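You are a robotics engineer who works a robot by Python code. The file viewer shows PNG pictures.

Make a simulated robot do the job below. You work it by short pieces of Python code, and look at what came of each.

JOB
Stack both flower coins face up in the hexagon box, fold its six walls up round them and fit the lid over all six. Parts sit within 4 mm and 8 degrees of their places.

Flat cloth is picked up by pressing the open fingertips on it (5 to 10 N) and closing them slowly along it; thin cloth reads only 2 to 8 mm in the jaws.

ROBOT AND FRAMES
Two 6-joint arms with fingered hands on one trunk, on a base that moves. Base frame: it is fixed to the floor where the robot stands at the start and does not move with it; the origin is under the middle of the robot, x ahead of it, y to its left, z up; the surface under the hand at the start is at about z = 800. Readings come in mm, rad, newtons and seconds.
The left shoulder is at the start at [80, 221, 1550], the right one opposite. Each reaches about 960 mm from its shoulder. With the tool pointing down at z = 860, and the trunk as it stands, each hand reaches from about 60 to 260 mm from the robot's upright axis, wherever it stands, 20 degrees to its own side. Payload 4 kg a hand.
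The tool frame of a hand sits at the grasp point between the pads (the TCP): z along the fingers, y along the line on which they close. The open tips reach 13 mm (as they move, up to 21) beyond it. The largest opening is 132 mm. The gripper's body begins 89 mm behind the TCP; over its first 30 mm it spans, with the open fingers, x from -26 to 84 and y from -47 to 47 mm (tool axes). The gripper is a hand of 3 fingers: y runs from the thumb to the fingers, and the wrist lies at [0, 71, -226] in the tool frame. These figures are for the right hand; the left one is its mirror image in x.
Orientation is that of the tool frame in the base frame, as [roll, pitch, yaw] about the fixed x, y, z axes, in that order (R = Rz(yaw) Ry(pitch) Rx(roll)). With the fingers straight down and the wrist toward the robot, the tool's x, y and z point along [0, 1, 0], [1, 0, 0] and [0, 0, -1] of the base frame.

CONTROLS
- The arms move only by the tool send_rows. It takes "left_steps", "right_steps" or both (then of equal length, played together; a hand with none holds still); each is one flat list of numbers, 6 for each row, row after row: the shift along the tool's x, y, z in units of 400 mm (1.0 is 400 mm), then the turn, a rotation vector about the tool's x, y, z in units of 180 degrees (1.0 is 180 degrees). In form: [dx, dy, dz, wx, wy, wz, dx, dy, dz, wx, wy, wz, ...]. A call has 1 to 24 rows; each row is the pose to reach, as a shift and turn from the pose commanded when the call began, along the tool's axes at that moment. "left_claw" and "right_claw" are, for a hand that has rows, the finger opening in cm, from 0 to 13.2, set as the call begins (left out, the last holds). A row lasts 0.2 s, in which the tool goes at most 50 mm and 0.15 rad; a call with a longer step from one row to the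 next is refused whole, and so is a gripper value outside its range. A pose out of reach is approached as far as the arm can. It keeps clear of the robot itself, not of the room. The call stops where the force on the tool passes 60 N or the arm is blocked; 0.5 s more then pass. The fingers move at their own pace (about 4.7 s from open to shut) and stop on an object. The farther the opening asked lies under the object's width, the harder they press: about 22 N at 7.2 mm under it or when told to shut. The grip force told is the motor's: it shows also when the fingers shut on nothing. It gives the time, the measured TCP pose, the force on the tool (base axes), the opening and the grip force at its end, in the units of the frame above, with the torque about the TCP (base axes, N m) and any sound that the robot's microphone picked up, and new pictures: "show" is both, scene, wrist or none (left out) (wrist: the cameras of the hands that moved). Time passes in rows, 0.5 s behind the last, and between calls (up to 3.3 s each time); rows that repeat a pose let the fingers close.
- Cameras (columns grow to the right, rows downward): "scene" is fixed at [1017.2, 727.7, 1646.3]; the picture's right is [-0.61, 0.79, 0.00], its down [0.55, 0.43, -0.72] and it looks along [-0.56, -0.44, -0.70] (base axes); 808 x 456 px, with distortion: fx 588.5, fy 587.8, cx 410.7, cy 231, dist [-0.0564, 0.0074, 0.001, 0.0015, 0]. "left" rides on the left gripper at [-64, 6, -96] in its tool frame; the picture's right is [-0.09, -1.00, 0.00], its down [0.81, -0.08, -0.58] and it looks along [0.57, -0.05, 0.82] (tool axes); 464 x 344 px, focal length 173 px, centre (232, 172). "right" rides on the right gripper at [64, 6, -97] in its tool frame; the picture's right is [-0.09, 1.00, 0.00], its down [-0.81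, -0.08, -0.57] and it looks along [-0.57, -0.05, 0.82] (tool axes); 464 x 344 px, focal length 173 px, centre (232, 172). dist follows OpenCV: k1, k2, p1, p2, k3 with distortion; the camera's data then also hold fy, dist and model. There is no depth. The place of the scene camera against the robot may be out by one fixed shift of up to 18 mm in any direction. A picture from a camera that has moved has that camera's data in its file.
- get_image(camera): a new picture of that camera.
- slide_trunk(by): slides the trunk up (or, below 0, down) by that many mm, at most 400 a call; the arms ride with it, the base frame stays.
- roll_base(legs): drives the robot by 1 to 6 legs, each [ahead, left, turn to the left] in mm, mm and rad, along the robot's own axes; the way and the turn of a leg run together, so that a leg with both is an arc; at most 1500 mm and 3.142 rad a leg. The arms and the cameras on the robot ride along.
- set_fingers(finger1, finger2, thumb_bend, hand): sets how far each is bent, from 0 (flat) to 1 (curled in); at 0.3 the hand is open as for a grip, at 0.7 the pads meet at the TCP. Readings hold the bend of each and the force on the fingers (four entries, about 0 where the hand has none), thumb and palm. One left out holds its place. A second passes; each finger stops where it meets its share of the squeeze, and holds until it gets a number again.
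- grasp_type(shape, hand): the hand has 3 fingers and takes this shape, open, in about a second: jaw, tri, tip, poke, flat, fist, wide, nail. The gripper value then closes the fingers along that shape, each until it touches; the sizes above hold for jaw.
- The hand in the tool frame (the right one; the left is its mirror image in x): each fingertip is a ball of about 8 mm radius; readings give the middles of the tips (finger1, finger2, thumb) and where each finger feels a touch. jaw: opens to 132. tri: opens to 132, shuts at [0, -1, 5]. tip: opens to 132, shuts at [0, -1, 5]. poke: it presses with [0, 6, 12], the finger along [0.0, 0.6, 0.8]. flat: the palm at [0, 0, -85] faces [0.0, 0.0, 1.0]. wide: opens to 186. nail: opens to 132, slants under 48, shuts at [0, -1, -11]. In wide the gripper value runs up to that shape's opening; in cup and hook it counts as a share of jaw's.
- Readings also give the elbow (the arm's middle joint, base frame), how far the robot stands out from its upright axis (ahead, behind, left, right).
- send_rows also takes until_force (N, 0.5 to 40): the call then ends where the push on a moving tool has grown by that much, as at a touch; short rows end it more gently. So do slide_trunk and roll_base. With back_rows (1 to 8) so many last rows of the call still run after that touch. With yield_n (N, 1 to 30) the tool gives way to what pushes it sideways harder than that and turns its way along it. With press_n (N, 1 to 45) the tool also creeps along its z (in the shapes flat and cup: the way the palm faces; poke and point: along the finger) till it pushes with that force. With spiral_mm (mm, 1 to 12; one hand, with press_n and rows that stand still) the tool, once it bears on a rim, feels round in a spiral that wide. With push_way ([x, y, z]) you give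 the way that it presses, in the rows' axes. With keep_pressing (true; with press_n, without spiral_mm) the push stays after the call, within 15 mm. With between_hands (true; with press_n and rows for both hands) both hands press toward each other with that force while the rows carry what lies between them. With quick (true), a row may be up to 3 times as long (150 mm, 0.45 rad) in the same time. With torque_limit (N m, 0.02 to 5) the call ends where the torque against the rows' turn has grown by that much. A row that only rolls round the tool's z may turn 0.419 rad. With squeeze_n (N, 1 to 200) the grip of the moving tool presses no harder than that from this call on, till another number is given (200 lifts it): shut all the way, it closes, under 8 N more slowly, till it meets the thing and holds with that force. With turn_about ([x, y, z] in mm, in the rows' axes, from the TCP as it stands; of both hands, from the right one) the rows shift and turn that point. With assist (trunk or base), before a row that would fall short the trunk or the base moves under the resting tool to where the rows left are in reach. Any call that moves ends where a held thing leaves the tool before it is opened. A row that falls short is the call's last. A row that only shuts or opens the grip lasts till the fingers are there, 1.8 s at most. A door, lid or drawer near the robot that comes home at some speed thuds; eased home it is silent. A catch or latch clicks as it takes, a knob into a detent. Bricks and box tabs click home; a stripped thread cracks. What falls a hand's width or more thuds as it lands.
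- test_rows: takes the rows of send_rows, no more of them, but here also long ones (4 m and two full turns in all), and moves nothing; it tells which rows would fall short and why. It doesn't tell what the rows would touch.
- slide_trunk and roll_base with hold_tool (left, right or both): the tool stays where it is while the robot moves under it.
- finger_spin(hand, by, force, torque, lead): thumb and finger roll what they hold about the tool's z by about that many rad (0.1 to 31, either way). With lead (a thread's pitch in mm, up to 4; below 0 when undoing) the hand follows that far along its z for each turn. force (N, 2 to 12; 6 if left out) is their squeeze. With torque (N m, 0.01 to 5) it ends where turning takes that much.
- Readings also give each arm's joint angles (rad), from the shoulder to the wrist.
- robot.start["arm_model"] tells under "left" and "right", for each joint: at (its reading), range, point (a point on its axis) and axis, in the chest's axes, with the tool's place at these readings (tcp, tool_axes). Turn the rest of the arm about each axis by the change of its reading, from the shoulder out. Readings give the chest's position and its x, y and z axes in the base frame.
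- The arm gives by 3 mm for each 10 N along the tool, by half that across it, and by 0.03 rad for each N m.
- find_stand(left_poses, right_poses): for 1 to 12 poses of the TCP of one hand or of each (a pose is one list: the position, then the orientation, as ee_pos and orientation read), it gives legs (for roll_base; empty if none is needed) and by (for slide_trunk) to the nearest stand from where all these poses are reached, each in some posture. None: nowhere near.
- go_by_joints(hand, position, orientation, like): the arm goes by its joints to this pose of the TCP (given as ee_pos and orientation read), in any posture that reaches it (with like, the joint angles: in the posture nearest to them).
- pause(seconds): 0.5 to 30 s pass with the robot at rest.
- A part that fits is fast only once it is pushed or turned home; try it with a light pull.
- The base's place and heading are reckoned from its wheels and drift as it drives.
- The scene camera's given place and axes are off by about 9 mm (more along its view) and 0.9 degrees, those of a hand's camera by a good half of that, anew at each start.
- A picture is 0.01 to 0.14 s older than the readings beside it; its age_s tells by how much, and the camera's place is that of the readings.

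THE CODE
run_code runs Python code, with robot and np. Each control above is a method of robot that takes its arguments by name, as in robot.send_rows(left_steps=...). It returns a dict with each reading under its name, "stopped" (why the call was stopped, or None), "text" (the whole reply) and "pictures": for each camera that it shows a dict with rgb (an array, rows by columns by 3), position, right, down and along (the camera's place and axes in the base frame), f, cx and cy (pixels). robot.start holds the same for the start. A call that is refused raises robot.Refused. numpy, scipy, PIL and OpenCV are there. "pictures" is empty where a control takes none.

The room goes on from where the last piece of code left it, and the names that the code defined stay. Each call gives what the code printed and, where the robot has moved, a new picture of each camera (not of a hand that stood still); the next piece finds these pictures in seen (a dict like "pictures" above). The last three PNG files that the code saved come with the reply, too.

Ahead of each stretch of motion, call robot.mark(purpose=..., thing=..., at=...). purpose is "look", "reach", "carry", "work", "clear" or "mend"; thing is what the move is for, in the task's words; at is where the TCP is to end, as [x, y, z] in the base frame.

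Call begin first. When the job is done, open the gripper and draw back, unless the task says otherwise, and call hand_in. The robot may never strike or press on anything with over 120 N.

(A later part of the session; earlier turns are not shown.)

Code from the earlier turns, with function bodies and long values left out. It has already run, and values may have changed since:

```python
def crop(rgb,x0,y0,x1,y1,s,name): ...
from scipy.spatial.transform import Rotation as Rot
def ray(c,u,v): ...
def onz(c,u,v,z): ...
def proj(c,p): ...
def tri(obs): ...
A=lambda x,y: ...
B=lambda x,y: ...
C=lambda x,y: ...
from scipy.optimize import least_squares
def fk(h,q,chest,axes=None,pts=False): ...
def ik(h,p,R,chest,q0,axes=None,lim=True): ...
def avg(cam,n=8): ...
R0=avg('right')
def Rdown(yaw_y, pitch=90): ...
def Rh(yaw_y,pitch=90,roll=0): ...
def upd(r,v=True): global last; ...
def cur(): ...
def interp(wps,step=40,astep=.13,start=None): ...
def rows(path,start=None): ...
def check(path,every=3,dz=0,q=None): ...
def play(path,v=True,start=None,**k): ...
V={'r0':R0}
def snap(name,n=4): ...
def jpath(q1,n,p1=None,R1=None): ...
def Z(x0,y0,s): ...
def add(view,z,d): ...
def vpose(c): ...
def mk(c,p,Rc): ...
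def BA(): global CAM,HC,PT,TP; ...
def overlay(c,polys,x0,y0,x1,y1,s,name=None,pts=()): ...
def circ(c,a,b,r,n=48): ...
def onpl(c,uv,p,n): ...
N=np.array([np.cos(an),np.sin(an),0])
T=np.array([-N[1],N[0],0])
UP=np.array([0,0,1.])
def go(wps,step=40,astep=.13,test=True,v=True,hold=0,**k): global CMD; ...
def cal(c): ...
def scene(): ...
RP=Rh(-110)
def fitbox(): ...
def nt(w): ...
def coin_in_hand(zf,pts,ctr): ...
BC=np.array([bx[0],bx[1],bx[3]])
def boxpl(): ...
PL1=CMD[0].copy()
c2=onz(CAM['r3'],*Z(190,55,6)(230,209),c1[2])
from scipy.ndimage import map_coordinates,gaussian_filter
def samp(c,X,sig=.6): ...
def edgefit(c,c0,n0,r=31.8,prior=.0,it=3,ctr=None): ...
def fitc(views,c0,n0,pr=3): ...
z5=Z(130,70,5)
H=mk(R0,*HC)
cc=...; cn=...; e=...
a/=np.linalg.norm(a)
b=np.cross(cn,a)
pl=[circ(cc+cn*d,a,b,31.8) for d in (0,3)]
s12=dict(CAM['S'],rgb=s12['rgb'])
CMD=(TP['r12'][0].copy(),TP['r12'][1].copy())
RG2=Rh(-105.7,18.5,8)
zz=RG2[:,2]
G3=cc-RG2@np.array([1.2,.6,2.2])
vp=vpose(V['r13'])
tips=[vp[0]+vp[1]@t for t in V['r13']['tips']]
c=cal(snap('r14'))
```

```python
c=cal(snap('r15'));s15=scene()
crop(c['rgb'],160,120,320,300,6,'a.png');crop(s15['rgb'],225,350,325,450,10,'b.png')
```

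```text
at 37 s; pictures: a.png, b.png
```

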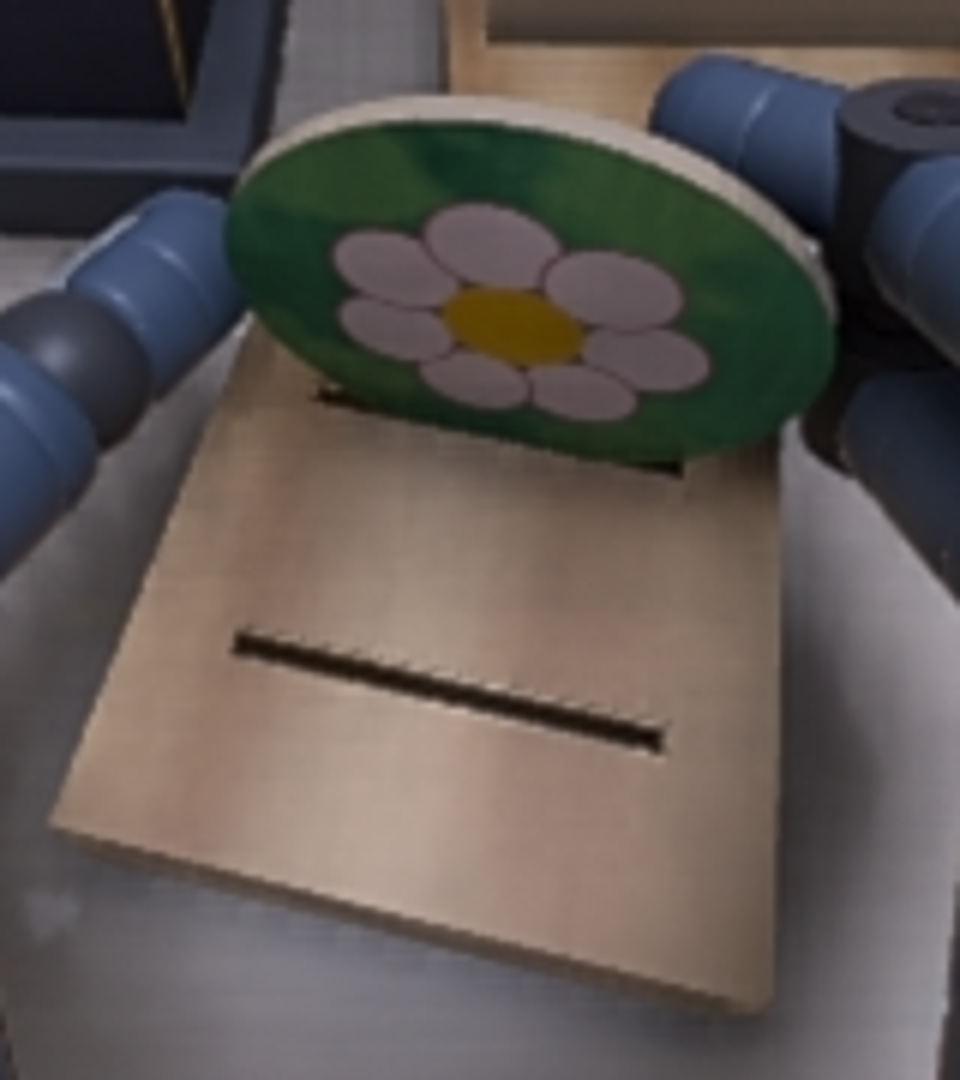

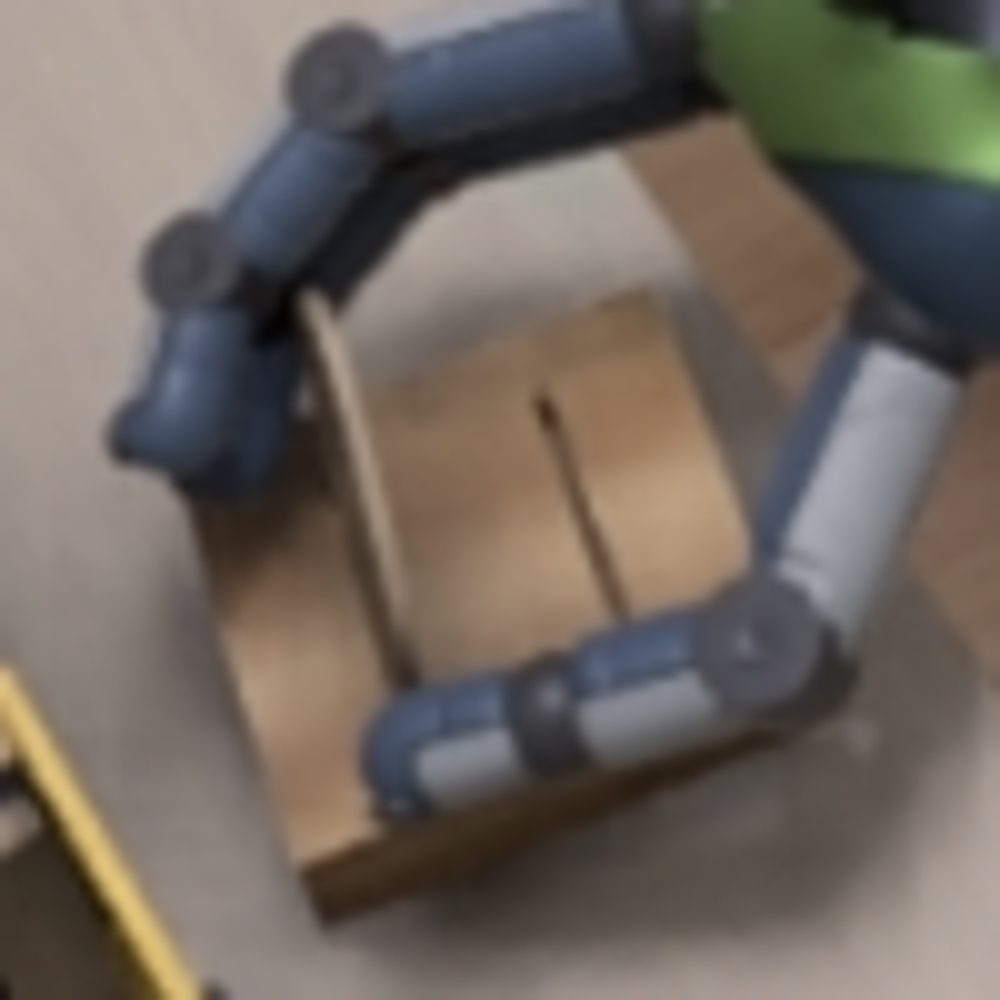

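```python
robot.mark(purpose='mend',thing='second flower coin',at=G3.tolist())
go([(G3,RG2)],right_claw=7.8,test=False)
c=cal(snap('r16'));s16=scene()
crop(c['rgb'],160,120,320,300,6,'a.png');crop(s16['rgb'],225,350,325,450,10,'b.png');crop(c['rgb'],0,0,464,344,3,'c.png')
```

```text
t 38.2 stopped None
  ee_pos [805.3, 269.7, 847.7];  orientation [2.737, -1.22, 0.152];  ft_force [-0.3, 0.2, -0.3];  mean force [-0.15, -0.17, -0.07];  torque [-0.02, 0.01, -0.02];  opening 76.8;  gripper_force 0.0;  bend [0.47, 0.47, 0.47];  finger forces [0.0, 0.0, 0.0, 0.0, 0.0, 0.1];  fingertips [[12.2, 46.4, 5.2], [-12.2, 45.6, 4.7], [0.3, -48.2, 3.8]];  joint angles [-0.883, 0.419, 0.0, 1.374, -0.642, -0.688, 2.344];  right joints allow a turn about the tool's z of [0.349, -2.793];  robot x, y, heading [164.9, 68.1, 0.002];  chest position [168.0, 71.9, 1219.3];
  read-cmd [-0.3   1.33 -0.4 ] [-0.2  -0.03 -0.04]
at 38 s; pictures: scene, right, a.png, b.png, c.png
```

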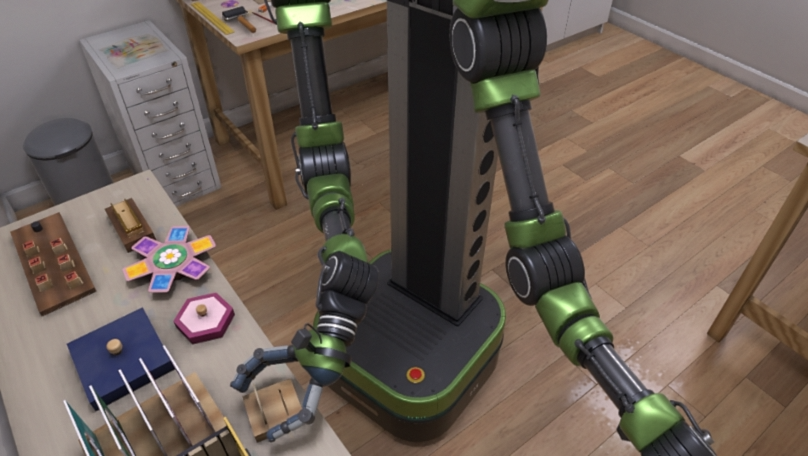

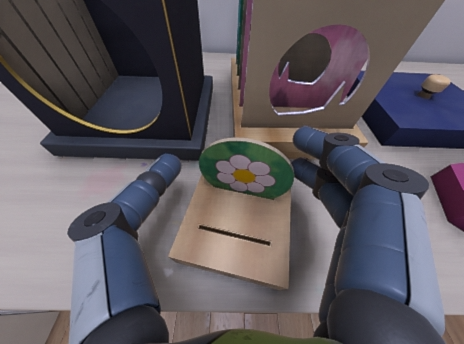

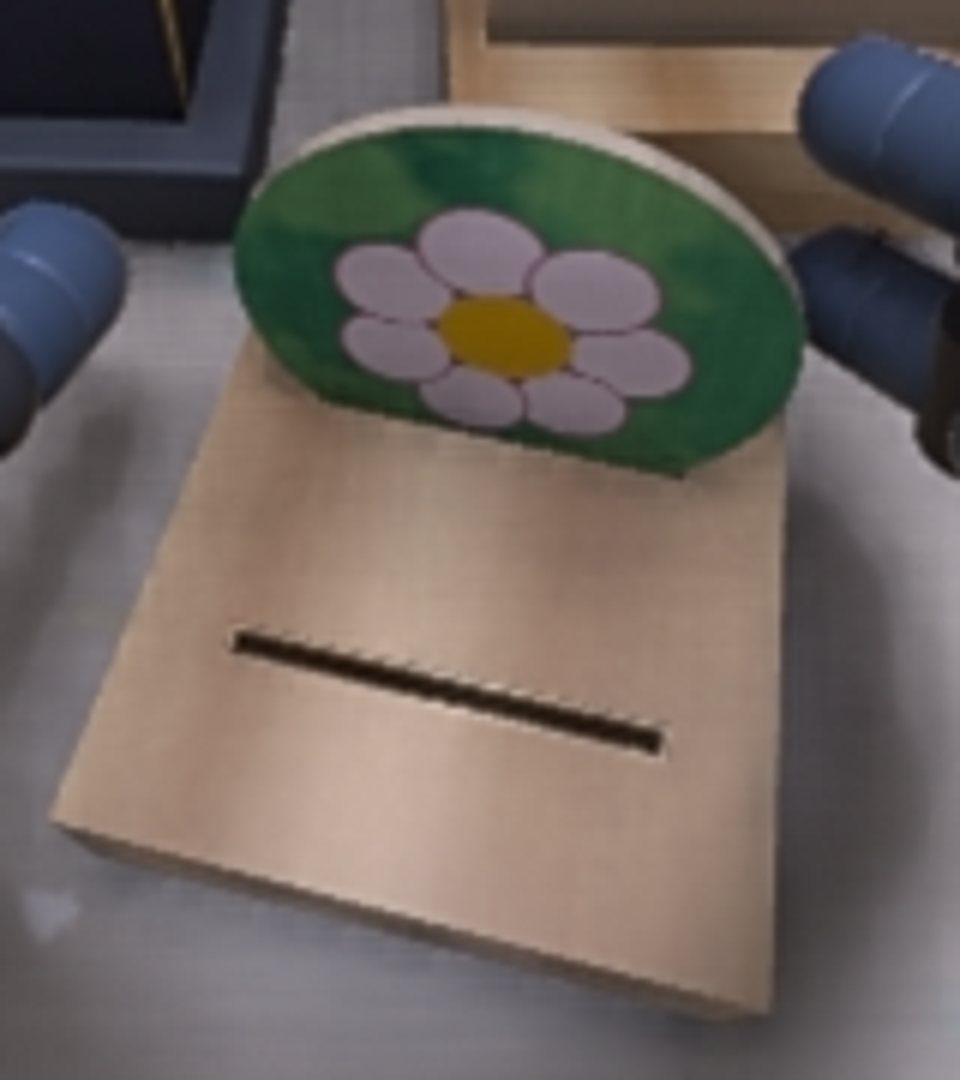

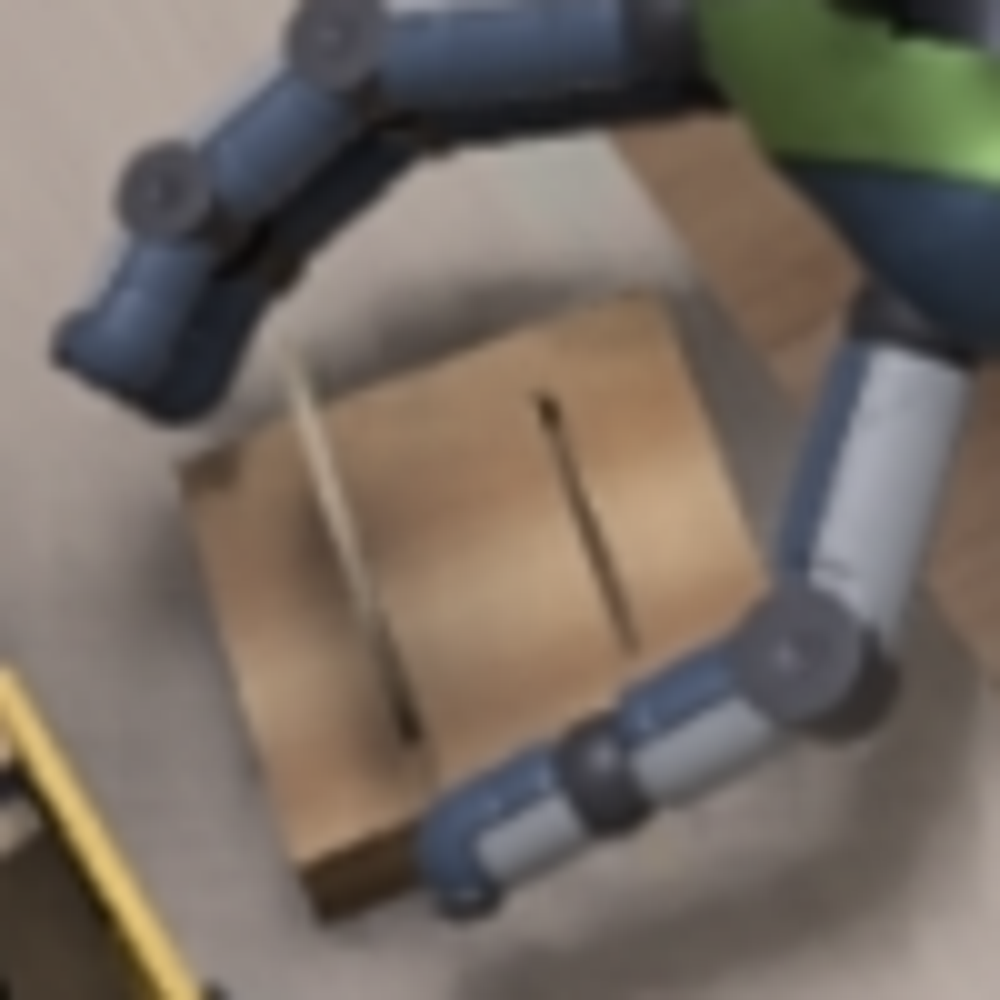

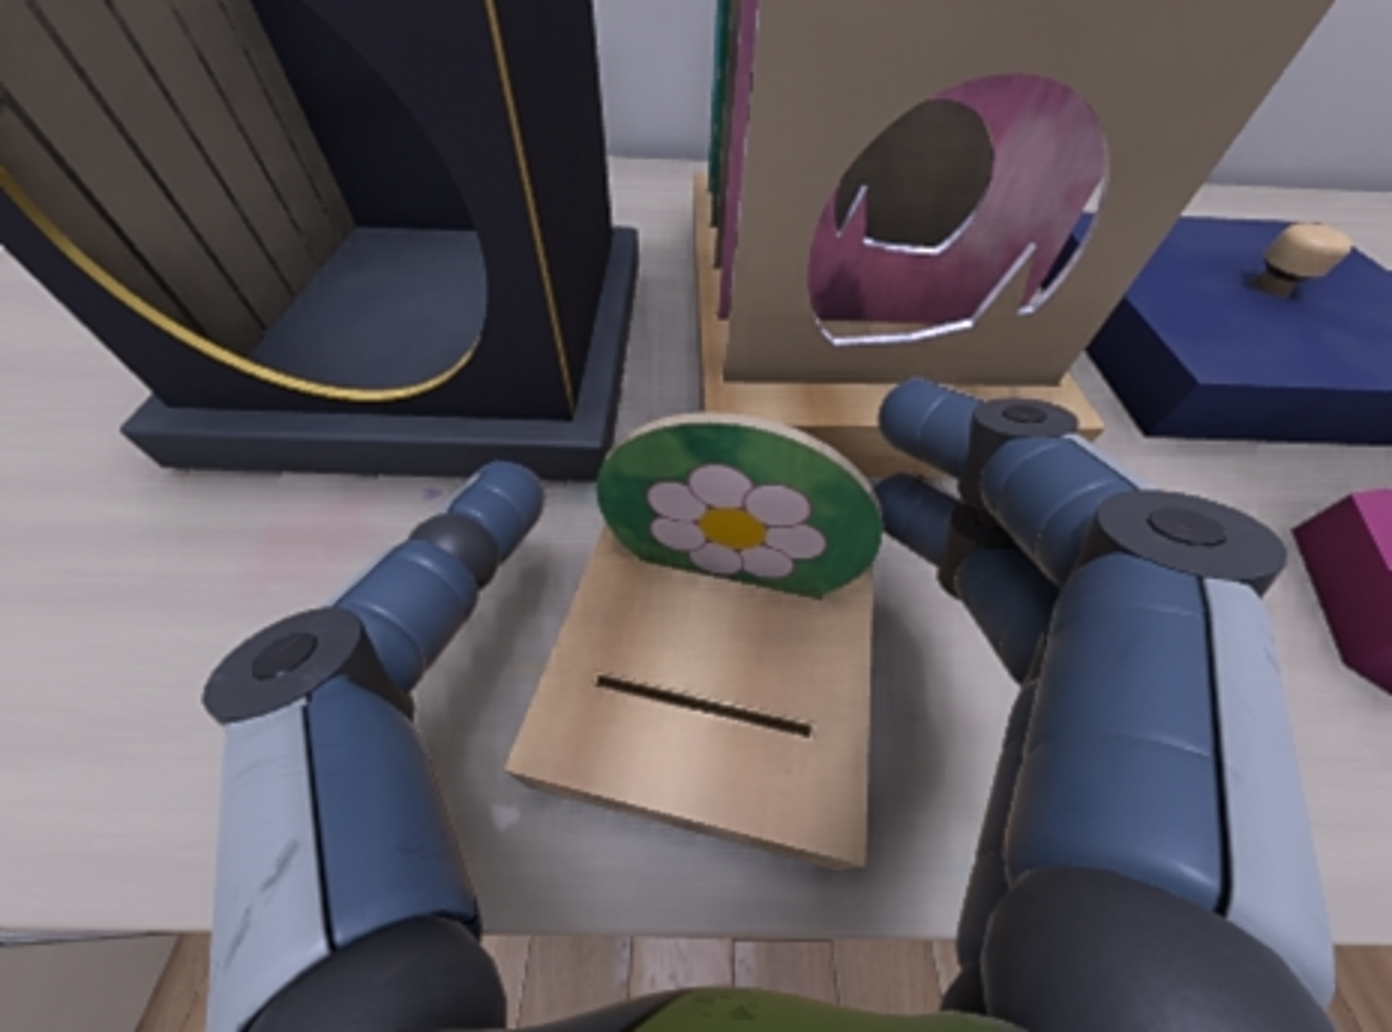

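```python
gx,gy=np.meshgrid(np.arange(-29,29.1,.8),np.arange(-29,29.1,.8));m=np.hypot(gx,gy)<27.5;GX=np.stack([gx[m],gy[m],0*gx[m]],1)
ref_c,ref_n,_=fitc([(H,Z(100,30,5),[(446,620),(917,610),(685,403),(680,815),(520,458),(850,462),(520,762),(840,760)],(681,642))],np.array([0,0,3.]),np.array([0,0,1.]),30);print('ref',ref_c,ref_n)
TEX=samp(dict(H,rgb=V['r7']['rgb']),GX+ref_c,.8)
def photo(rgb,p0,R0=np.eye(3),cam=None):
    cam=cam or H;x=np.r_[p0,0,0,0]
    for sig in(2.,.8):
        ims=[gaussian_filter(rgb[...,k].astype(float),sig) for k in range(3)]
        tex=samp(dict(H,rgb=V['r7']['rgb']),GX+ref_c,sig)
        def f(x):
            uv=proj(cam,GX@(Rot.from_rotvec(x[3:]).as_matrix()@R0).T+x[:3]);r=[]
            for k in range(3):
                s=map_coordinates(ims[k],[uv[:,1],uv[:,0]],order=1,mode='nearest')
                M=np.stack([s,np.ones_like(s),s*GX[:,0],s*GX[:,1]],1);r.append(M@np.linalg.lstsq(M,tex[:,k],rcond=None)[0]-tex[:,k])
            return np.concatenate(r)
        def jac(x):
            st=np.array([.1,.1,.1,.003,.003,.003]);return np.stack([(f(x+st*e)-f(x-st*e))/(2*st@e) for e in np.eye(6)],1)
        s=least_squares(f,x,jac=jac,x_scale=[1,1,1,.03,.03,.03],max_nfev=25);x=s.x
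    return x[:3],Rot.from_rotvec(x[3:]).as_matrix()@R0,np.sqrt(np.mean(s.fun**2))
for k in('r5','r6','r8','r10','r13'):
    p,R,e=photo(V[k]['rgb'],ref_c);print(k,p,np.degrees(Rot.from_matrix(R).as_rotvec()),e)
z6=Z(160,120,6);c=cal(V['r16'])
a,b=onz(c,*z6(47,822),821.6),onz(c,*z6(771,1013),821.6);d=a-b;print('rack',np.degrees(np.arctan2(-d[0],d[1])),np.linalg.norm(d))
a,b=onz(CAM['S'],*Z(225,350,10)(302,868),821.6),onz(CAM['S'],*Z(225,350,10)(172,464),821.6);d=a-b;print('rack S',np.degrees(np.arctan2(-d[0],d[1])),np.linalg.norm(d))
cc,cn,e=fitc([(c,z6,[(234,262),(804,345),(470,126),(300,160),(700,203),(300,380),(740,448)],(505,336))],c2,Rh(-116,0)[:,2]);print(cc,cn,e,np.degrees(np.arctan2(cn[1],cn[0])))
tp,tR=vpose(V['r16'])
p,R,e=photo(V['r16']['rgb'],tR.T@(cc-tp),tR.T@Rh(-116.5,0,9));print(tp+tR@p,(tR@R)[:,2],np.degrees(np.arctan2(*(tR@R)[1::-1,2])),e)
```

```text
ref [2.63 0.61 2.33] [ 0. -0.  1.]
r5 [3.98 0.94 0.14] [-2.    9.64 -0.  ] 16.11349491182082
r6 [ 4.3   0.79 -0.63] [-1.59 10.26 -0.44] 15.807579978577936
r8 [2.74 0.62 1.99] [0.01 0.79 0.06] 1.5970594265706426
r10 [ 4.24 -0.32  2.19] [-2.13  9.93  0.22] 16.404981576947982
r13 [1.77 0.8  0.53] [-1.46  3.67  1.57] 10.959369425939485
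rack -27.455010778616426 73.04137990017321
rack S -26.38003948295683 73.97586347738279
[797.24 265.13 843.11] [ 0.88 -0.48  0.02] 0.25326719785978835 -28.528556896177296
[796.18 265.61 845.21] [ 0.88 -0.46  0.07] -27.65559059535381 15.877510198605075
at 38 s; pictures: none, as the robot has not moved
```

```python
print(tp-CMD[0])
CMD=(tp,Rot.from_matrix([tR,CMD[1]]).mean().as_matrix())
RG3=Rh(-117.5,0,9);G4=cc-RG3@np.array([1.5,.6,2.9])
robot.mark(purpose='mend',thing='second flower coin',at=G4.tolist())
go([(G4,RG3,5)],astep=.085)
c=cal(snap('r17'))
overlay(dict(H,rgb=c['rgb']),[],130,70,350,220,5,'a.png');crop(scene()['rgb'],220,340,350,456,8,'b.png')
def edges(rgb,c0,angs):
    im=gaussian_filter(rgb.astype(float),(.5,.5,0));out=[]
    for a in np.radians(angs):
        rr=np.arange(28,36,.05);X=c0+np.outer(rr,[np.cos(a),np.sin(a),0]);uv=proj(H,X)
        s=map_coordinates(im[...,0],[uv[:,1],uv[:,0]],order=3);g=np.gradient(s);i=np.argmax(g);out.append(uv[i])
    return out
def yel(rgb,c0):
    u,v=proj(H,c0)[0];im=rgb.astype(float);yy,xx=np.mgrid[:344,:464];w=np.clip((im[...,0]-im[...,2]-20)/60,0,1)*(np.hypot(xx-u,yy-v)<17)
    return (w*xx).sum()/w.sum(),(w*yy).sum()/w.sum()
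def inhand(k,angs=(-100,-110,-120,100,110,120,-30,-15,0,15,30)):
    rgb=V[k]['rgb'];c0=onpl(H,yel(rgb,ref_c),ref_c,UP)
    return fitc([(H,lambda a,b:(a,b),edges(rgb,c0,angs),yel(rgb,c0))],c0,UP,60)
for k in('r5','r10','r13','r17'):print(k,inhand(k))
```

```text
[ 0.2   0.58 -0.49]
t 39.9 stopped None
  ee_pos [793.6, 266.8, 841.1];  orientation [1.598, -1.414, 1.062];  ft_force [0.1, 0.8, 0.3];  torque [0.02, -0.01, -0.01];  opening 76.5;  gripper_force 0.1;  bend [0.47, 0.47, 0.47];  finger forces [0.0, 0.0, 0.0, 0.0, 0.1, 0.0];  fingertips [[12.2, 46.4, 5.2], [-12.2, 45.6, 4.7], [0.3, -48.2, 3.8]];  joint angles [-0.972, 0.513, 0.0, 1.0, -1.484, -0.756, 3.002];  right joints allow a turn about the tool's z of [0.0, -1.745];  robot x, y, heading [164.9, 68.1, 0.002];  chest position [167.9, 71.8, 1219.3];
  read-cmd [-1.23  0.01 -0.43] [ 0.13  0.21 -0.11]
r5 (array([1.88, 0.71, 2.86]), array([ 0., -0.,  1.]), np.float64(0.1941328911312363))
r10 (array([ 2.  , -0.57,  5.24]), array([ 0., -0.,  1.]), np.float64(0.17006375336699256))
r13 (array([1.05, 0.55, 0.7 ]), array([-0.  , -0.01,  1.  ]), np.float64(0.9386249906429317))
r17 (array([ 2.34, -0.2 ,  4.02]), array([0., 0., 1.]), np.float64(0.1873501883812211))
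at 40 s; pictures: scene, right, a.png, b.png
```

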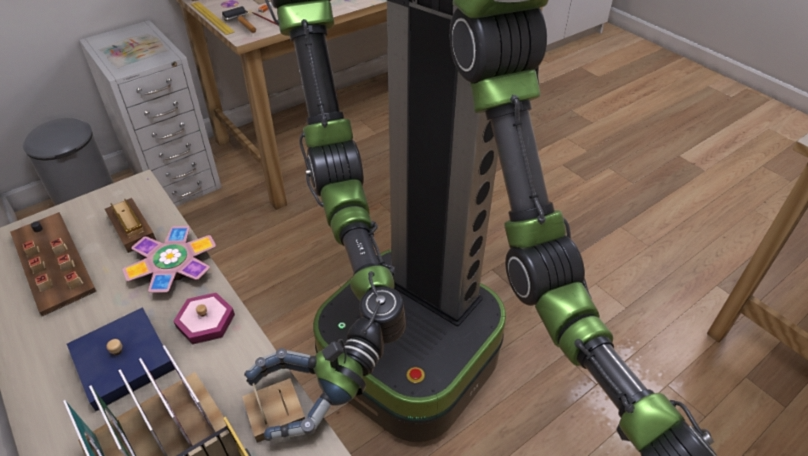

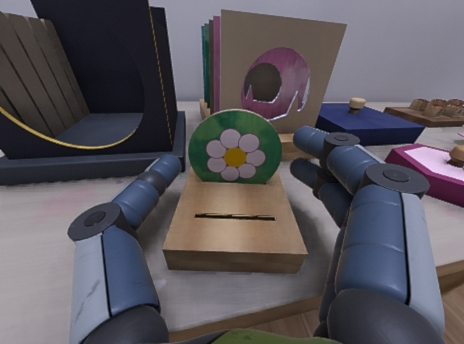

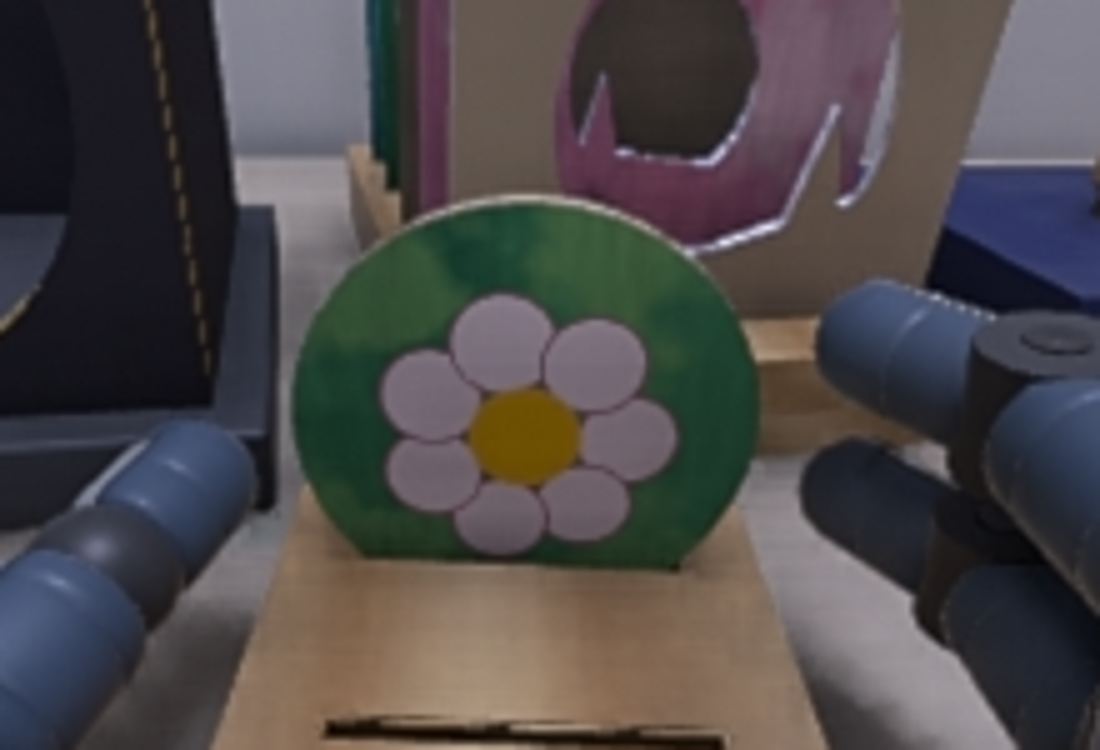

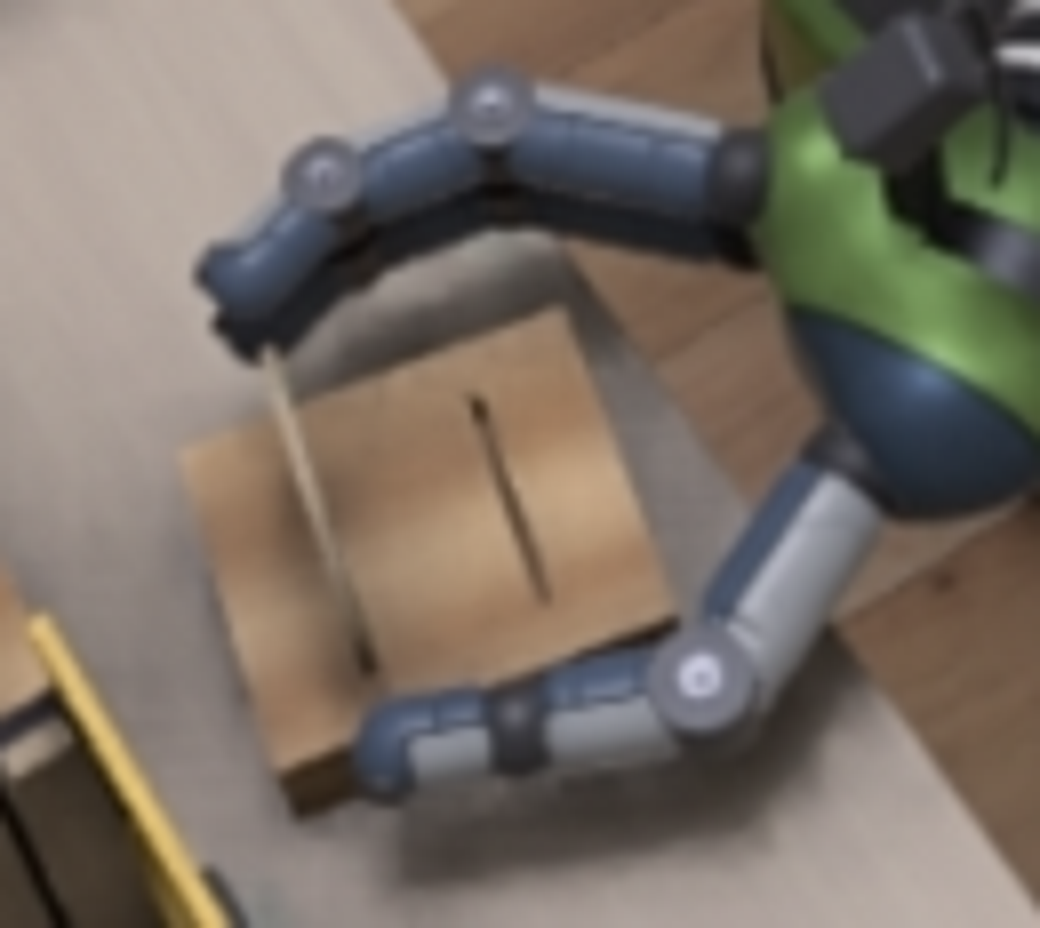

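```python
G4=G4+RG3@np.array([.8,-.8,1.2]);RG3=Rh(-117.5,0,10.5)
go([(G4,RG3)],right_claw=7.0)
snap('r18');p,n,e=inhand('r18');print(p,n,e)
if 2.4<p[2]<3.5:
    go([(G4,RG3)],right_claw=5.5,squeeze_n=3,test=False)
    c=snap('r19');print(inhand('r19',(-115,-125,125,-30,-15,0,15,30)))
    crop(c['rgb'],130,70,350,220,5,'a.png')
```

```text
t 40.7 stopped None
  ee_pos [796.2, 266.7, 842.8];  orientation [1.589, -1.392, 1.07];  ft_force [1.1, 0.0, -0.6];  torque [-0.02, 0.01, 0.02];  opening 68.8;  gripper_force 0.0;  bend [0.49, 0.49, 0.49];  finger forces [0.1, 0.0, 0.0, 0.0, 0.0, 0.0];  fingertips [[12.0, 42.7, 5.9], [-11.2, 42.6, 5.5], [-0.2, -42.9, 4.1]];  joint angles [-0.97, 0.518, 0.0, 0.997, -1.461, -0.759, 2.967];  right joints allow a turn about the tool's z of [0.0, -1.571];  robot x, y, heading [164.9, 68.1, 0.002];  chest position [168.0, 72.1, 1219.3];
  read-cmd [-0.12 -0.35  0.6 ] [ 0.31  0.05 -0.17]
[1.32 1.12 2.92] [ 0. -0.  1.] 0.17156134309643262
t 41.5 stopped None
  ee_pos [796.2, 266.7, 842.9];  orientation [1.589, -1.392, 1.07];  ft_force [0.2, 0.0, -0.6];  mean force [-0.06, -0.27, -0.08];  torque [0.0, -0.01, -0.05];  opening 58.9;  gripper_force 3.8;  bend [0.52, 0.52, 0.52];  finger forces [1.3, 0.8, 0.0, 0.0, 2.2, 0.0];  fingertips [[12.4, 38.8, 5.2], [-11.8, 38.0, 4.9], [-0.8, -37.9, 4.1]];  touch [[8.9, 32.4, 5.3], [-9.3, 31.2, 4.8], [0.6, -31.2, 4.1]];  joint angles [-0.97, 0.518, 0.0, 0.998, -1.461, -0.759, 2.965];  right joints allow a turn about the tool's z of [0.0, -1.571];  robot x, y, heading [164.9, 68.1, 0.002];  chest position [167.9, 72.1, 1219.3];
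  read-cmd [-0.12 -0.35  0.7 ] [ 0.31  0.05 -0.17]
(array([0.76, 0.61, 3.35]), array([-0.,  0.,  1.]), np.float64(0.1291147652738498))
at 42 s; pictures: scene, right, a.png
```

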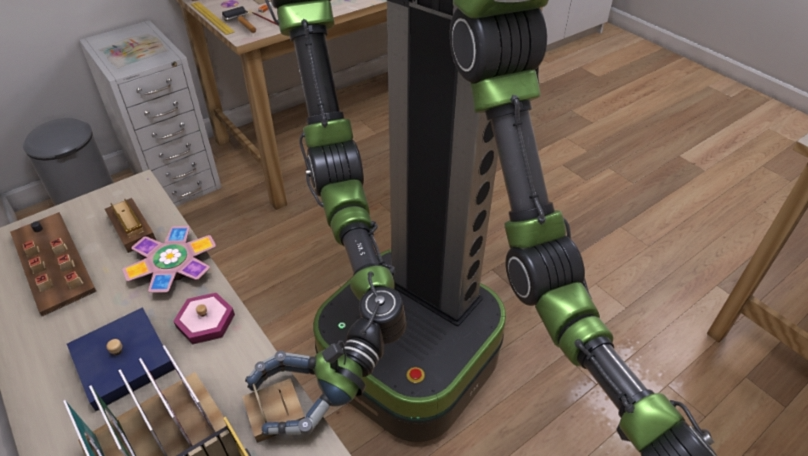

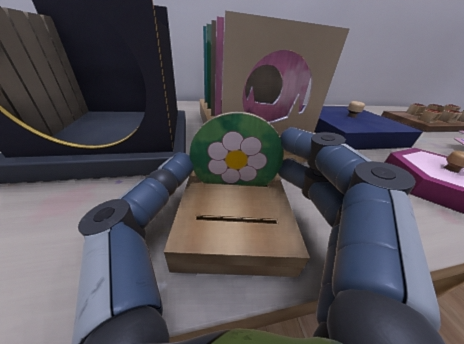

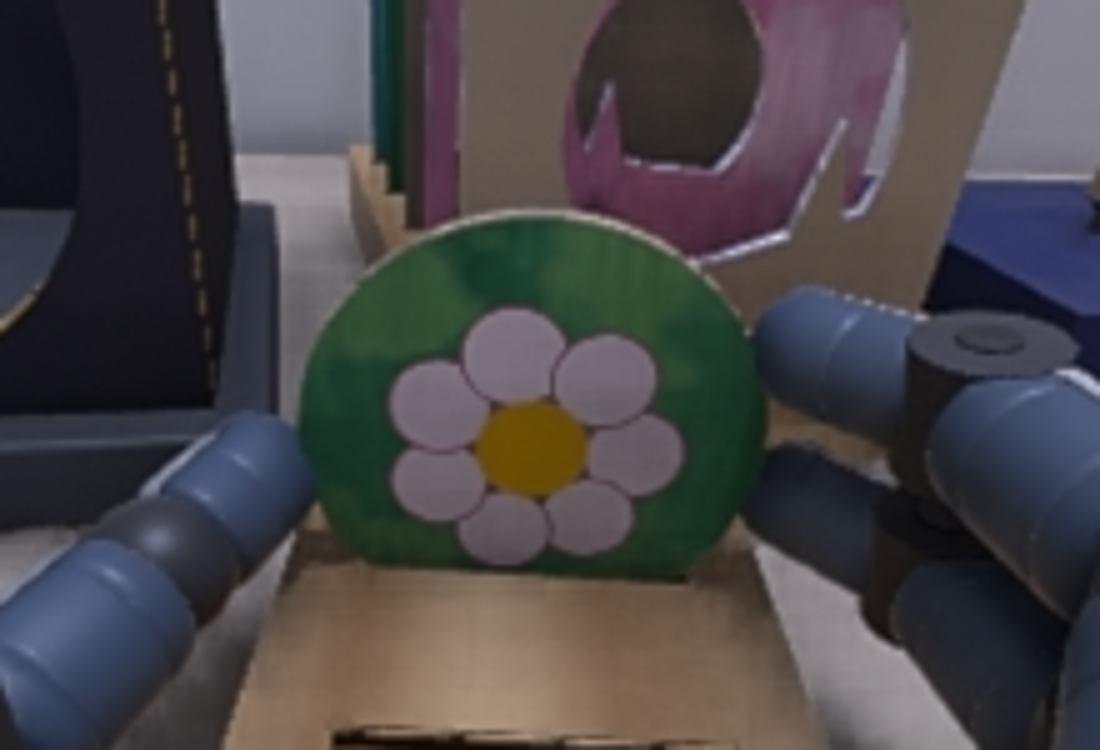

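```python
robot.mark(purpose='carry',thing='second flower coin',at=PL1.tolist())
go([(G4+UP*9,RG3,3),(G4+UP*19,RG3,5)])
c=snap('r20');print(inhand('r20',(-115,-125,125,-30,-15,0,15,30)),inhand('r20',(-115,-125,135,-30,-15,0,15,30,160,180,-160)))
crop(c['rgb'],130,70,350,220,5,'a.png')
```

```text
t 43.2 stopped None
  ee_pos [796.5, 267.3, 861.6];  orientation [1.589, -1.392, 1.07];  ft_force [-0.7, -0.3, 0.2];  torque [0.01, 0.0, 0.02];  opening 58.4;  gripper_force 3.3;  bend [0.52, 0.52, 0.52];  finger forces [1.7, 1.2, 0.0, 0.1, 2.7, 0.0];  fingertips [[12.4, 38.8, 5.2], [-12.3, 37.2, 4.6], [-0.8, -37.9, 4.1]];  touch [[9.5, 30.8, 4.7], [-9.8, 31.2, 4.5], [1.1, -31.7, 3.7]];  joint angles [-0.97, 0.511, 0.0, 1.068, -1.395, -0.768, 2.875];  right joints allow a turn about the tool's z of [0.0, -1.745];  robot x, y, heading [164.9, 68.1, 0.002];  chest position [168.0, 72.1, 1219.3];
  read-cmd [0.18 0.25 0.4 ] [ 0.31  0.05 -0.17]
(array([1.01, 0.44, 2.87]), array([-0., -0.,  1.]), np.float64(0.13796882481303183)) (array([1.04, 0.45, 2.75]), array([-0., -0.,  1.]), np.float64(0.1582997230330154))
at 43 s; pictures: scene, right, a.png
```

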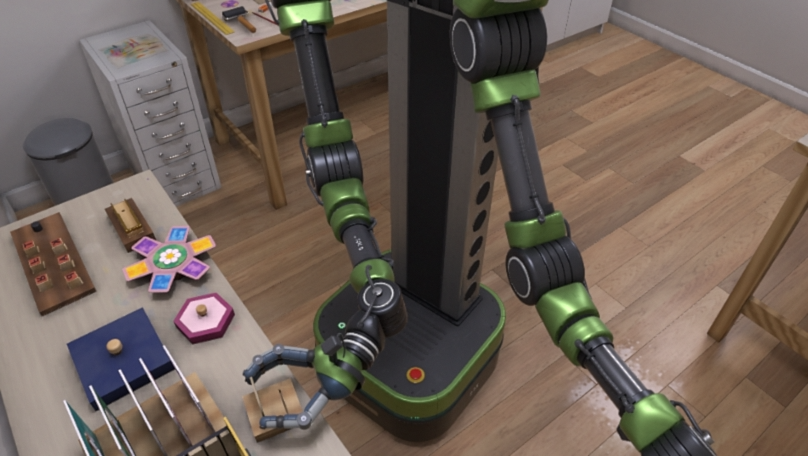

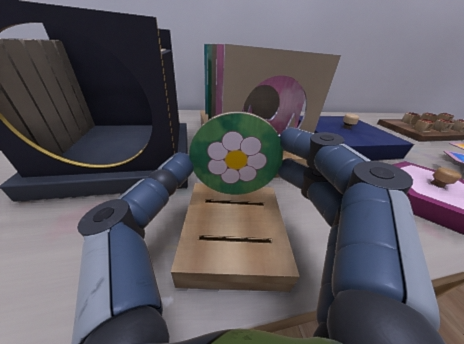

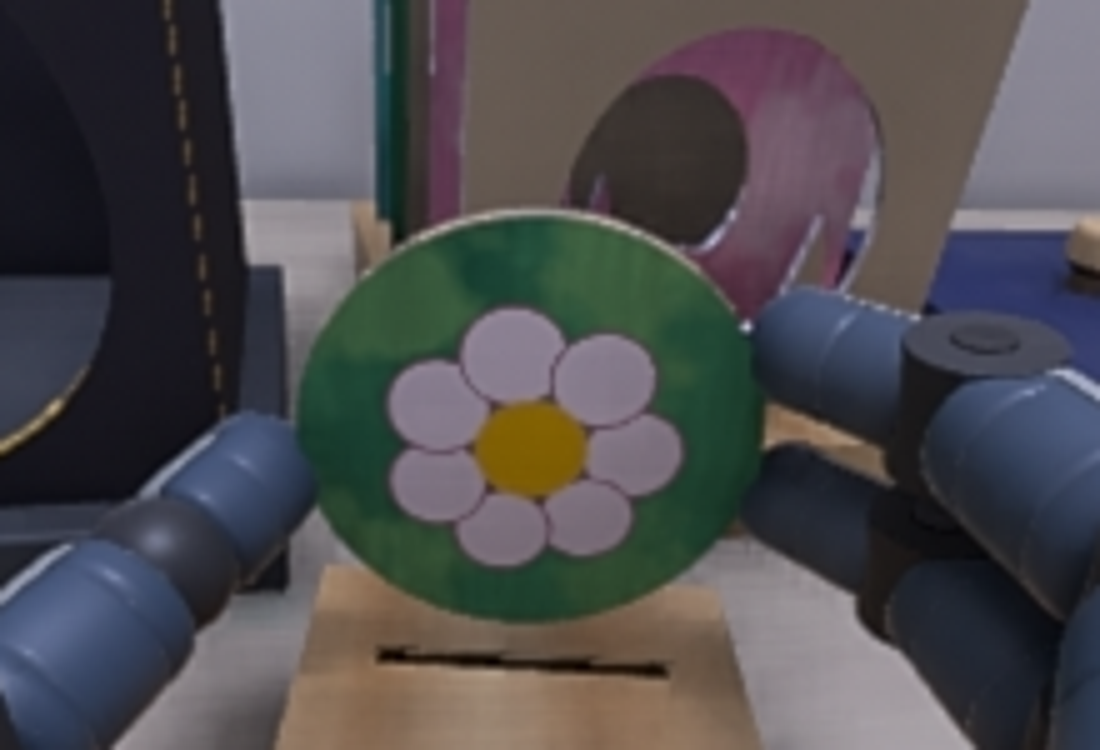

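```python
ch=np.array([1.0,.45,2.8]);PL2=BC-RP@np.array([ch[0],ch[1],0])+UP*14
robot.mark(purpose='carry',thing='second flower coin',at=PL2.tolist())
off=np.array([1.,2.2,.3])
go([(G4+UP*42-N*18-T*18,Rh(-116,10,9),16),([725,30,895],Rh(-111,68,2),30),(PL2+off+UP*22+T*8,Rh(-110,88),25),(PL2+off+UP*7,RP,7)])
c=cal(snap('r21'))
print(inhand('r21',(-115,-125,135,-30,-15,0,15,30,160,180,-160)))
overlay(c,boxpl()+[circ(BC+UP*(vpose(V['r21'])[0][2]-2.8-BC[2]),N,T,31.8)],80,0,400,260,4,'a.png');
```

```text
t 47.9 stopped None
  ee_pos [690.4, -111.6, 849.0];  orientation [-3.141, 0.0, -0.351];  ft_force [0.4, 0.3, 0.0];  torque [-0.01, -0.02, 0.03];  opening 58.3;  gripper_force 2.6;  bend [0.52, 0.52, 0.52];  finger forces [1.7, 1.2, 0.0, 0.0, 2.8, 0.0];  fingertips [[12.4, 38.8, 5.2], [-12.3, 37.2, 4.6], [-0.8, -37.9, 4.1]];  touch [[9.1, 30.8, 4.9], [-8.9, 31.5, 4.7], [1.2, -30.7, 3.8]];  joint angles [0.061, 0.284, 0.0, 2.03, 0.731, -1.963, 2.267];  right joints allow a turn about the tool's z of [0.873, 0.0];  robot x, y, heading [164.9, 68.1, 0.002];  chest position [168.7, 70.7, 1220.0];
  read-cmd [ 0.75 -0.54  1.3 ] [ 0.03 -0.01 -0.11]
(array([ 4.55,  1.09, -1.41]), array([ 0., -0.,  1.]), np.float64(1.050219686663394))
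at 48 s; pictures: scene, right, a.png
```

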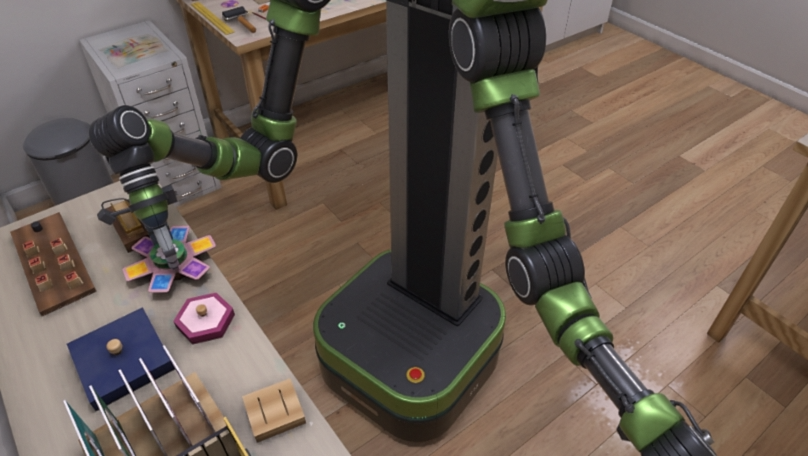

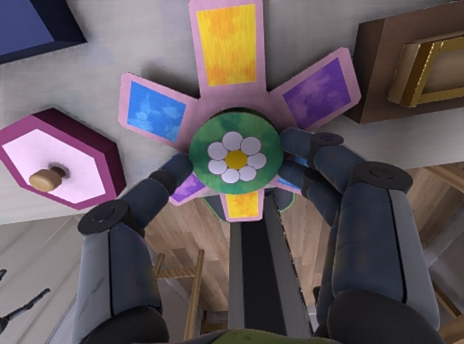

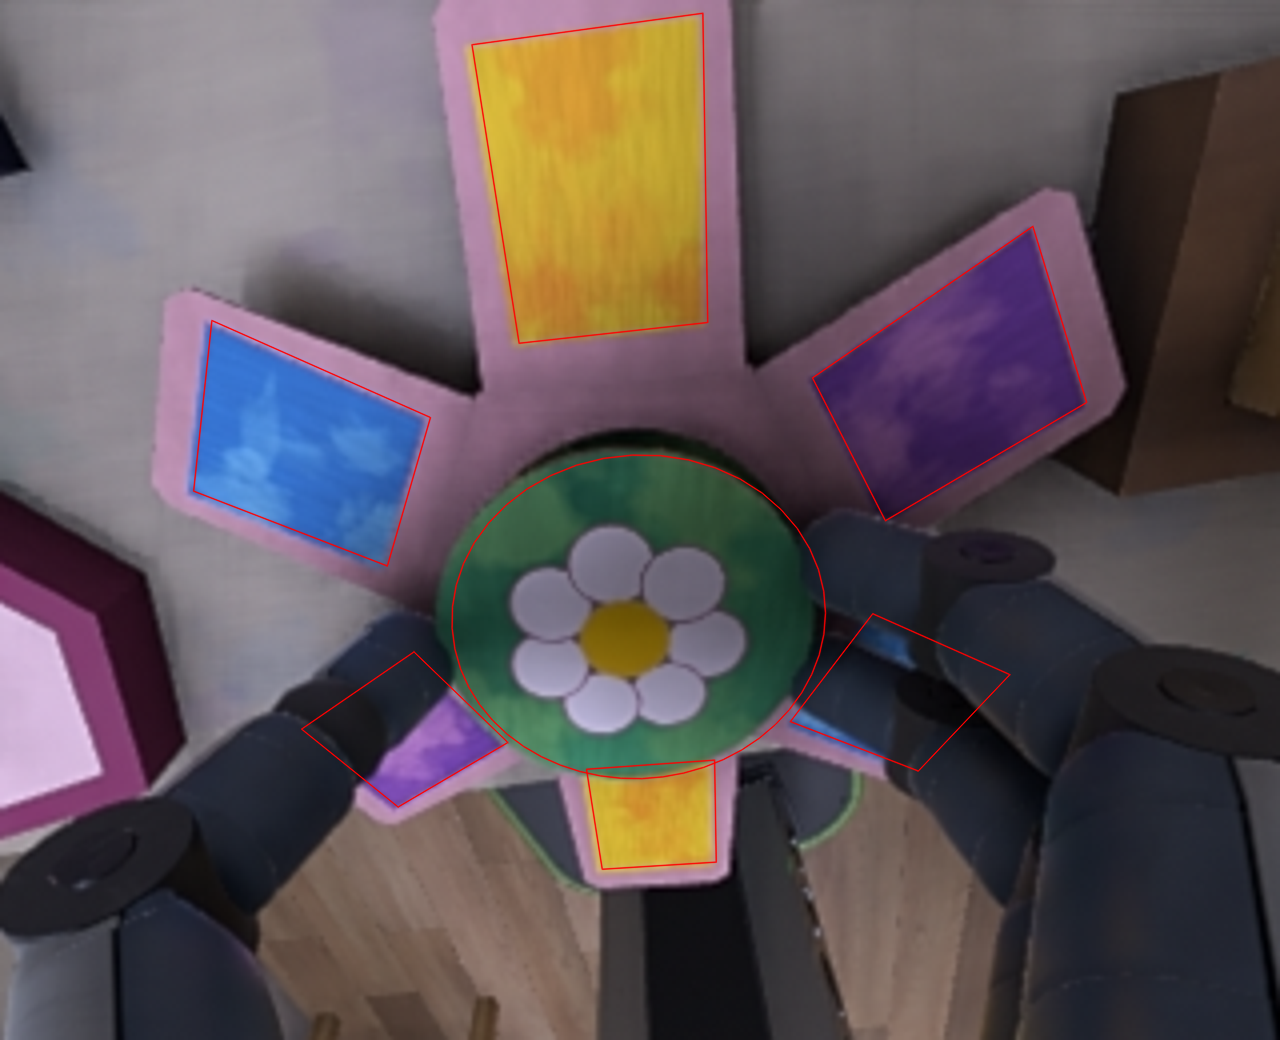

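```python
dzz=vpose(V['r21'])[0][2]-vpose(V['r9'])[0][2];print(dzz)
p=CMD[0]+RP@np.array([-.8,1.8,0])
go([(p-UP*dzz*.55,RP,5),(p-UP*(dzz-.2),RP,2)],v=False)
robot.mark(purpose='clear',thing='second flower coin',at=CMD[0].tolist())
go([(CMD[0],RP)],test=False,right_claw=7.8)
c=cal(snap('r22'))
overlay(c,boxpl()+[circ(BC+UP*6,N,T,31.8)],80,0,400,260,4,'a.png');
crop(scene()['rgb'],100,190,260,360,6,'b.png')
```

```text
7.722626359528931
  read-cmd [1.72 0.58 0.82] [ 0.03 -0.01 -0.11]
t 50.3 stopped None
  ee_pos [689.4, -113.1, 841.0];  orientation [3.14, 0.0, -0.351];  ft_force [-0.4, -0.5, 0.6];  mean force [0.15, -0.02, 1.41];  torque [-0.08, -0.02, -0.01];  opening 78.8;  gripper_force 0.1;  bend [0.46, 0.46, 0.46];  finger forces [0.4, 0.3, 0.0, 0.0, 0.0, 0.0];  fingertips [[11.3, 48.8, 4.6], [-12.0, 48.3, 5.4], [-0.1, -48.2, 4.5]];  touch [[7.6, 50.2, 13.0], [-6.4, 49.8, 14.2], None];  joint angles [0.066, 0.271, 0.0, 2.021, 0.728, -1.95, 2.248];  right joints allow a turn about the tool's z of [0.873, 0.0];  robot x, y, heading [164.9, 68.1, 0.002];  chest position [168.6, 70.6, 1220.0];
  read-cmd [ 1.12 -0.62  0.82] [-0.09  0.03 -0.11]
at 50 s; pictures: scene, right, a.png, b.png
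```

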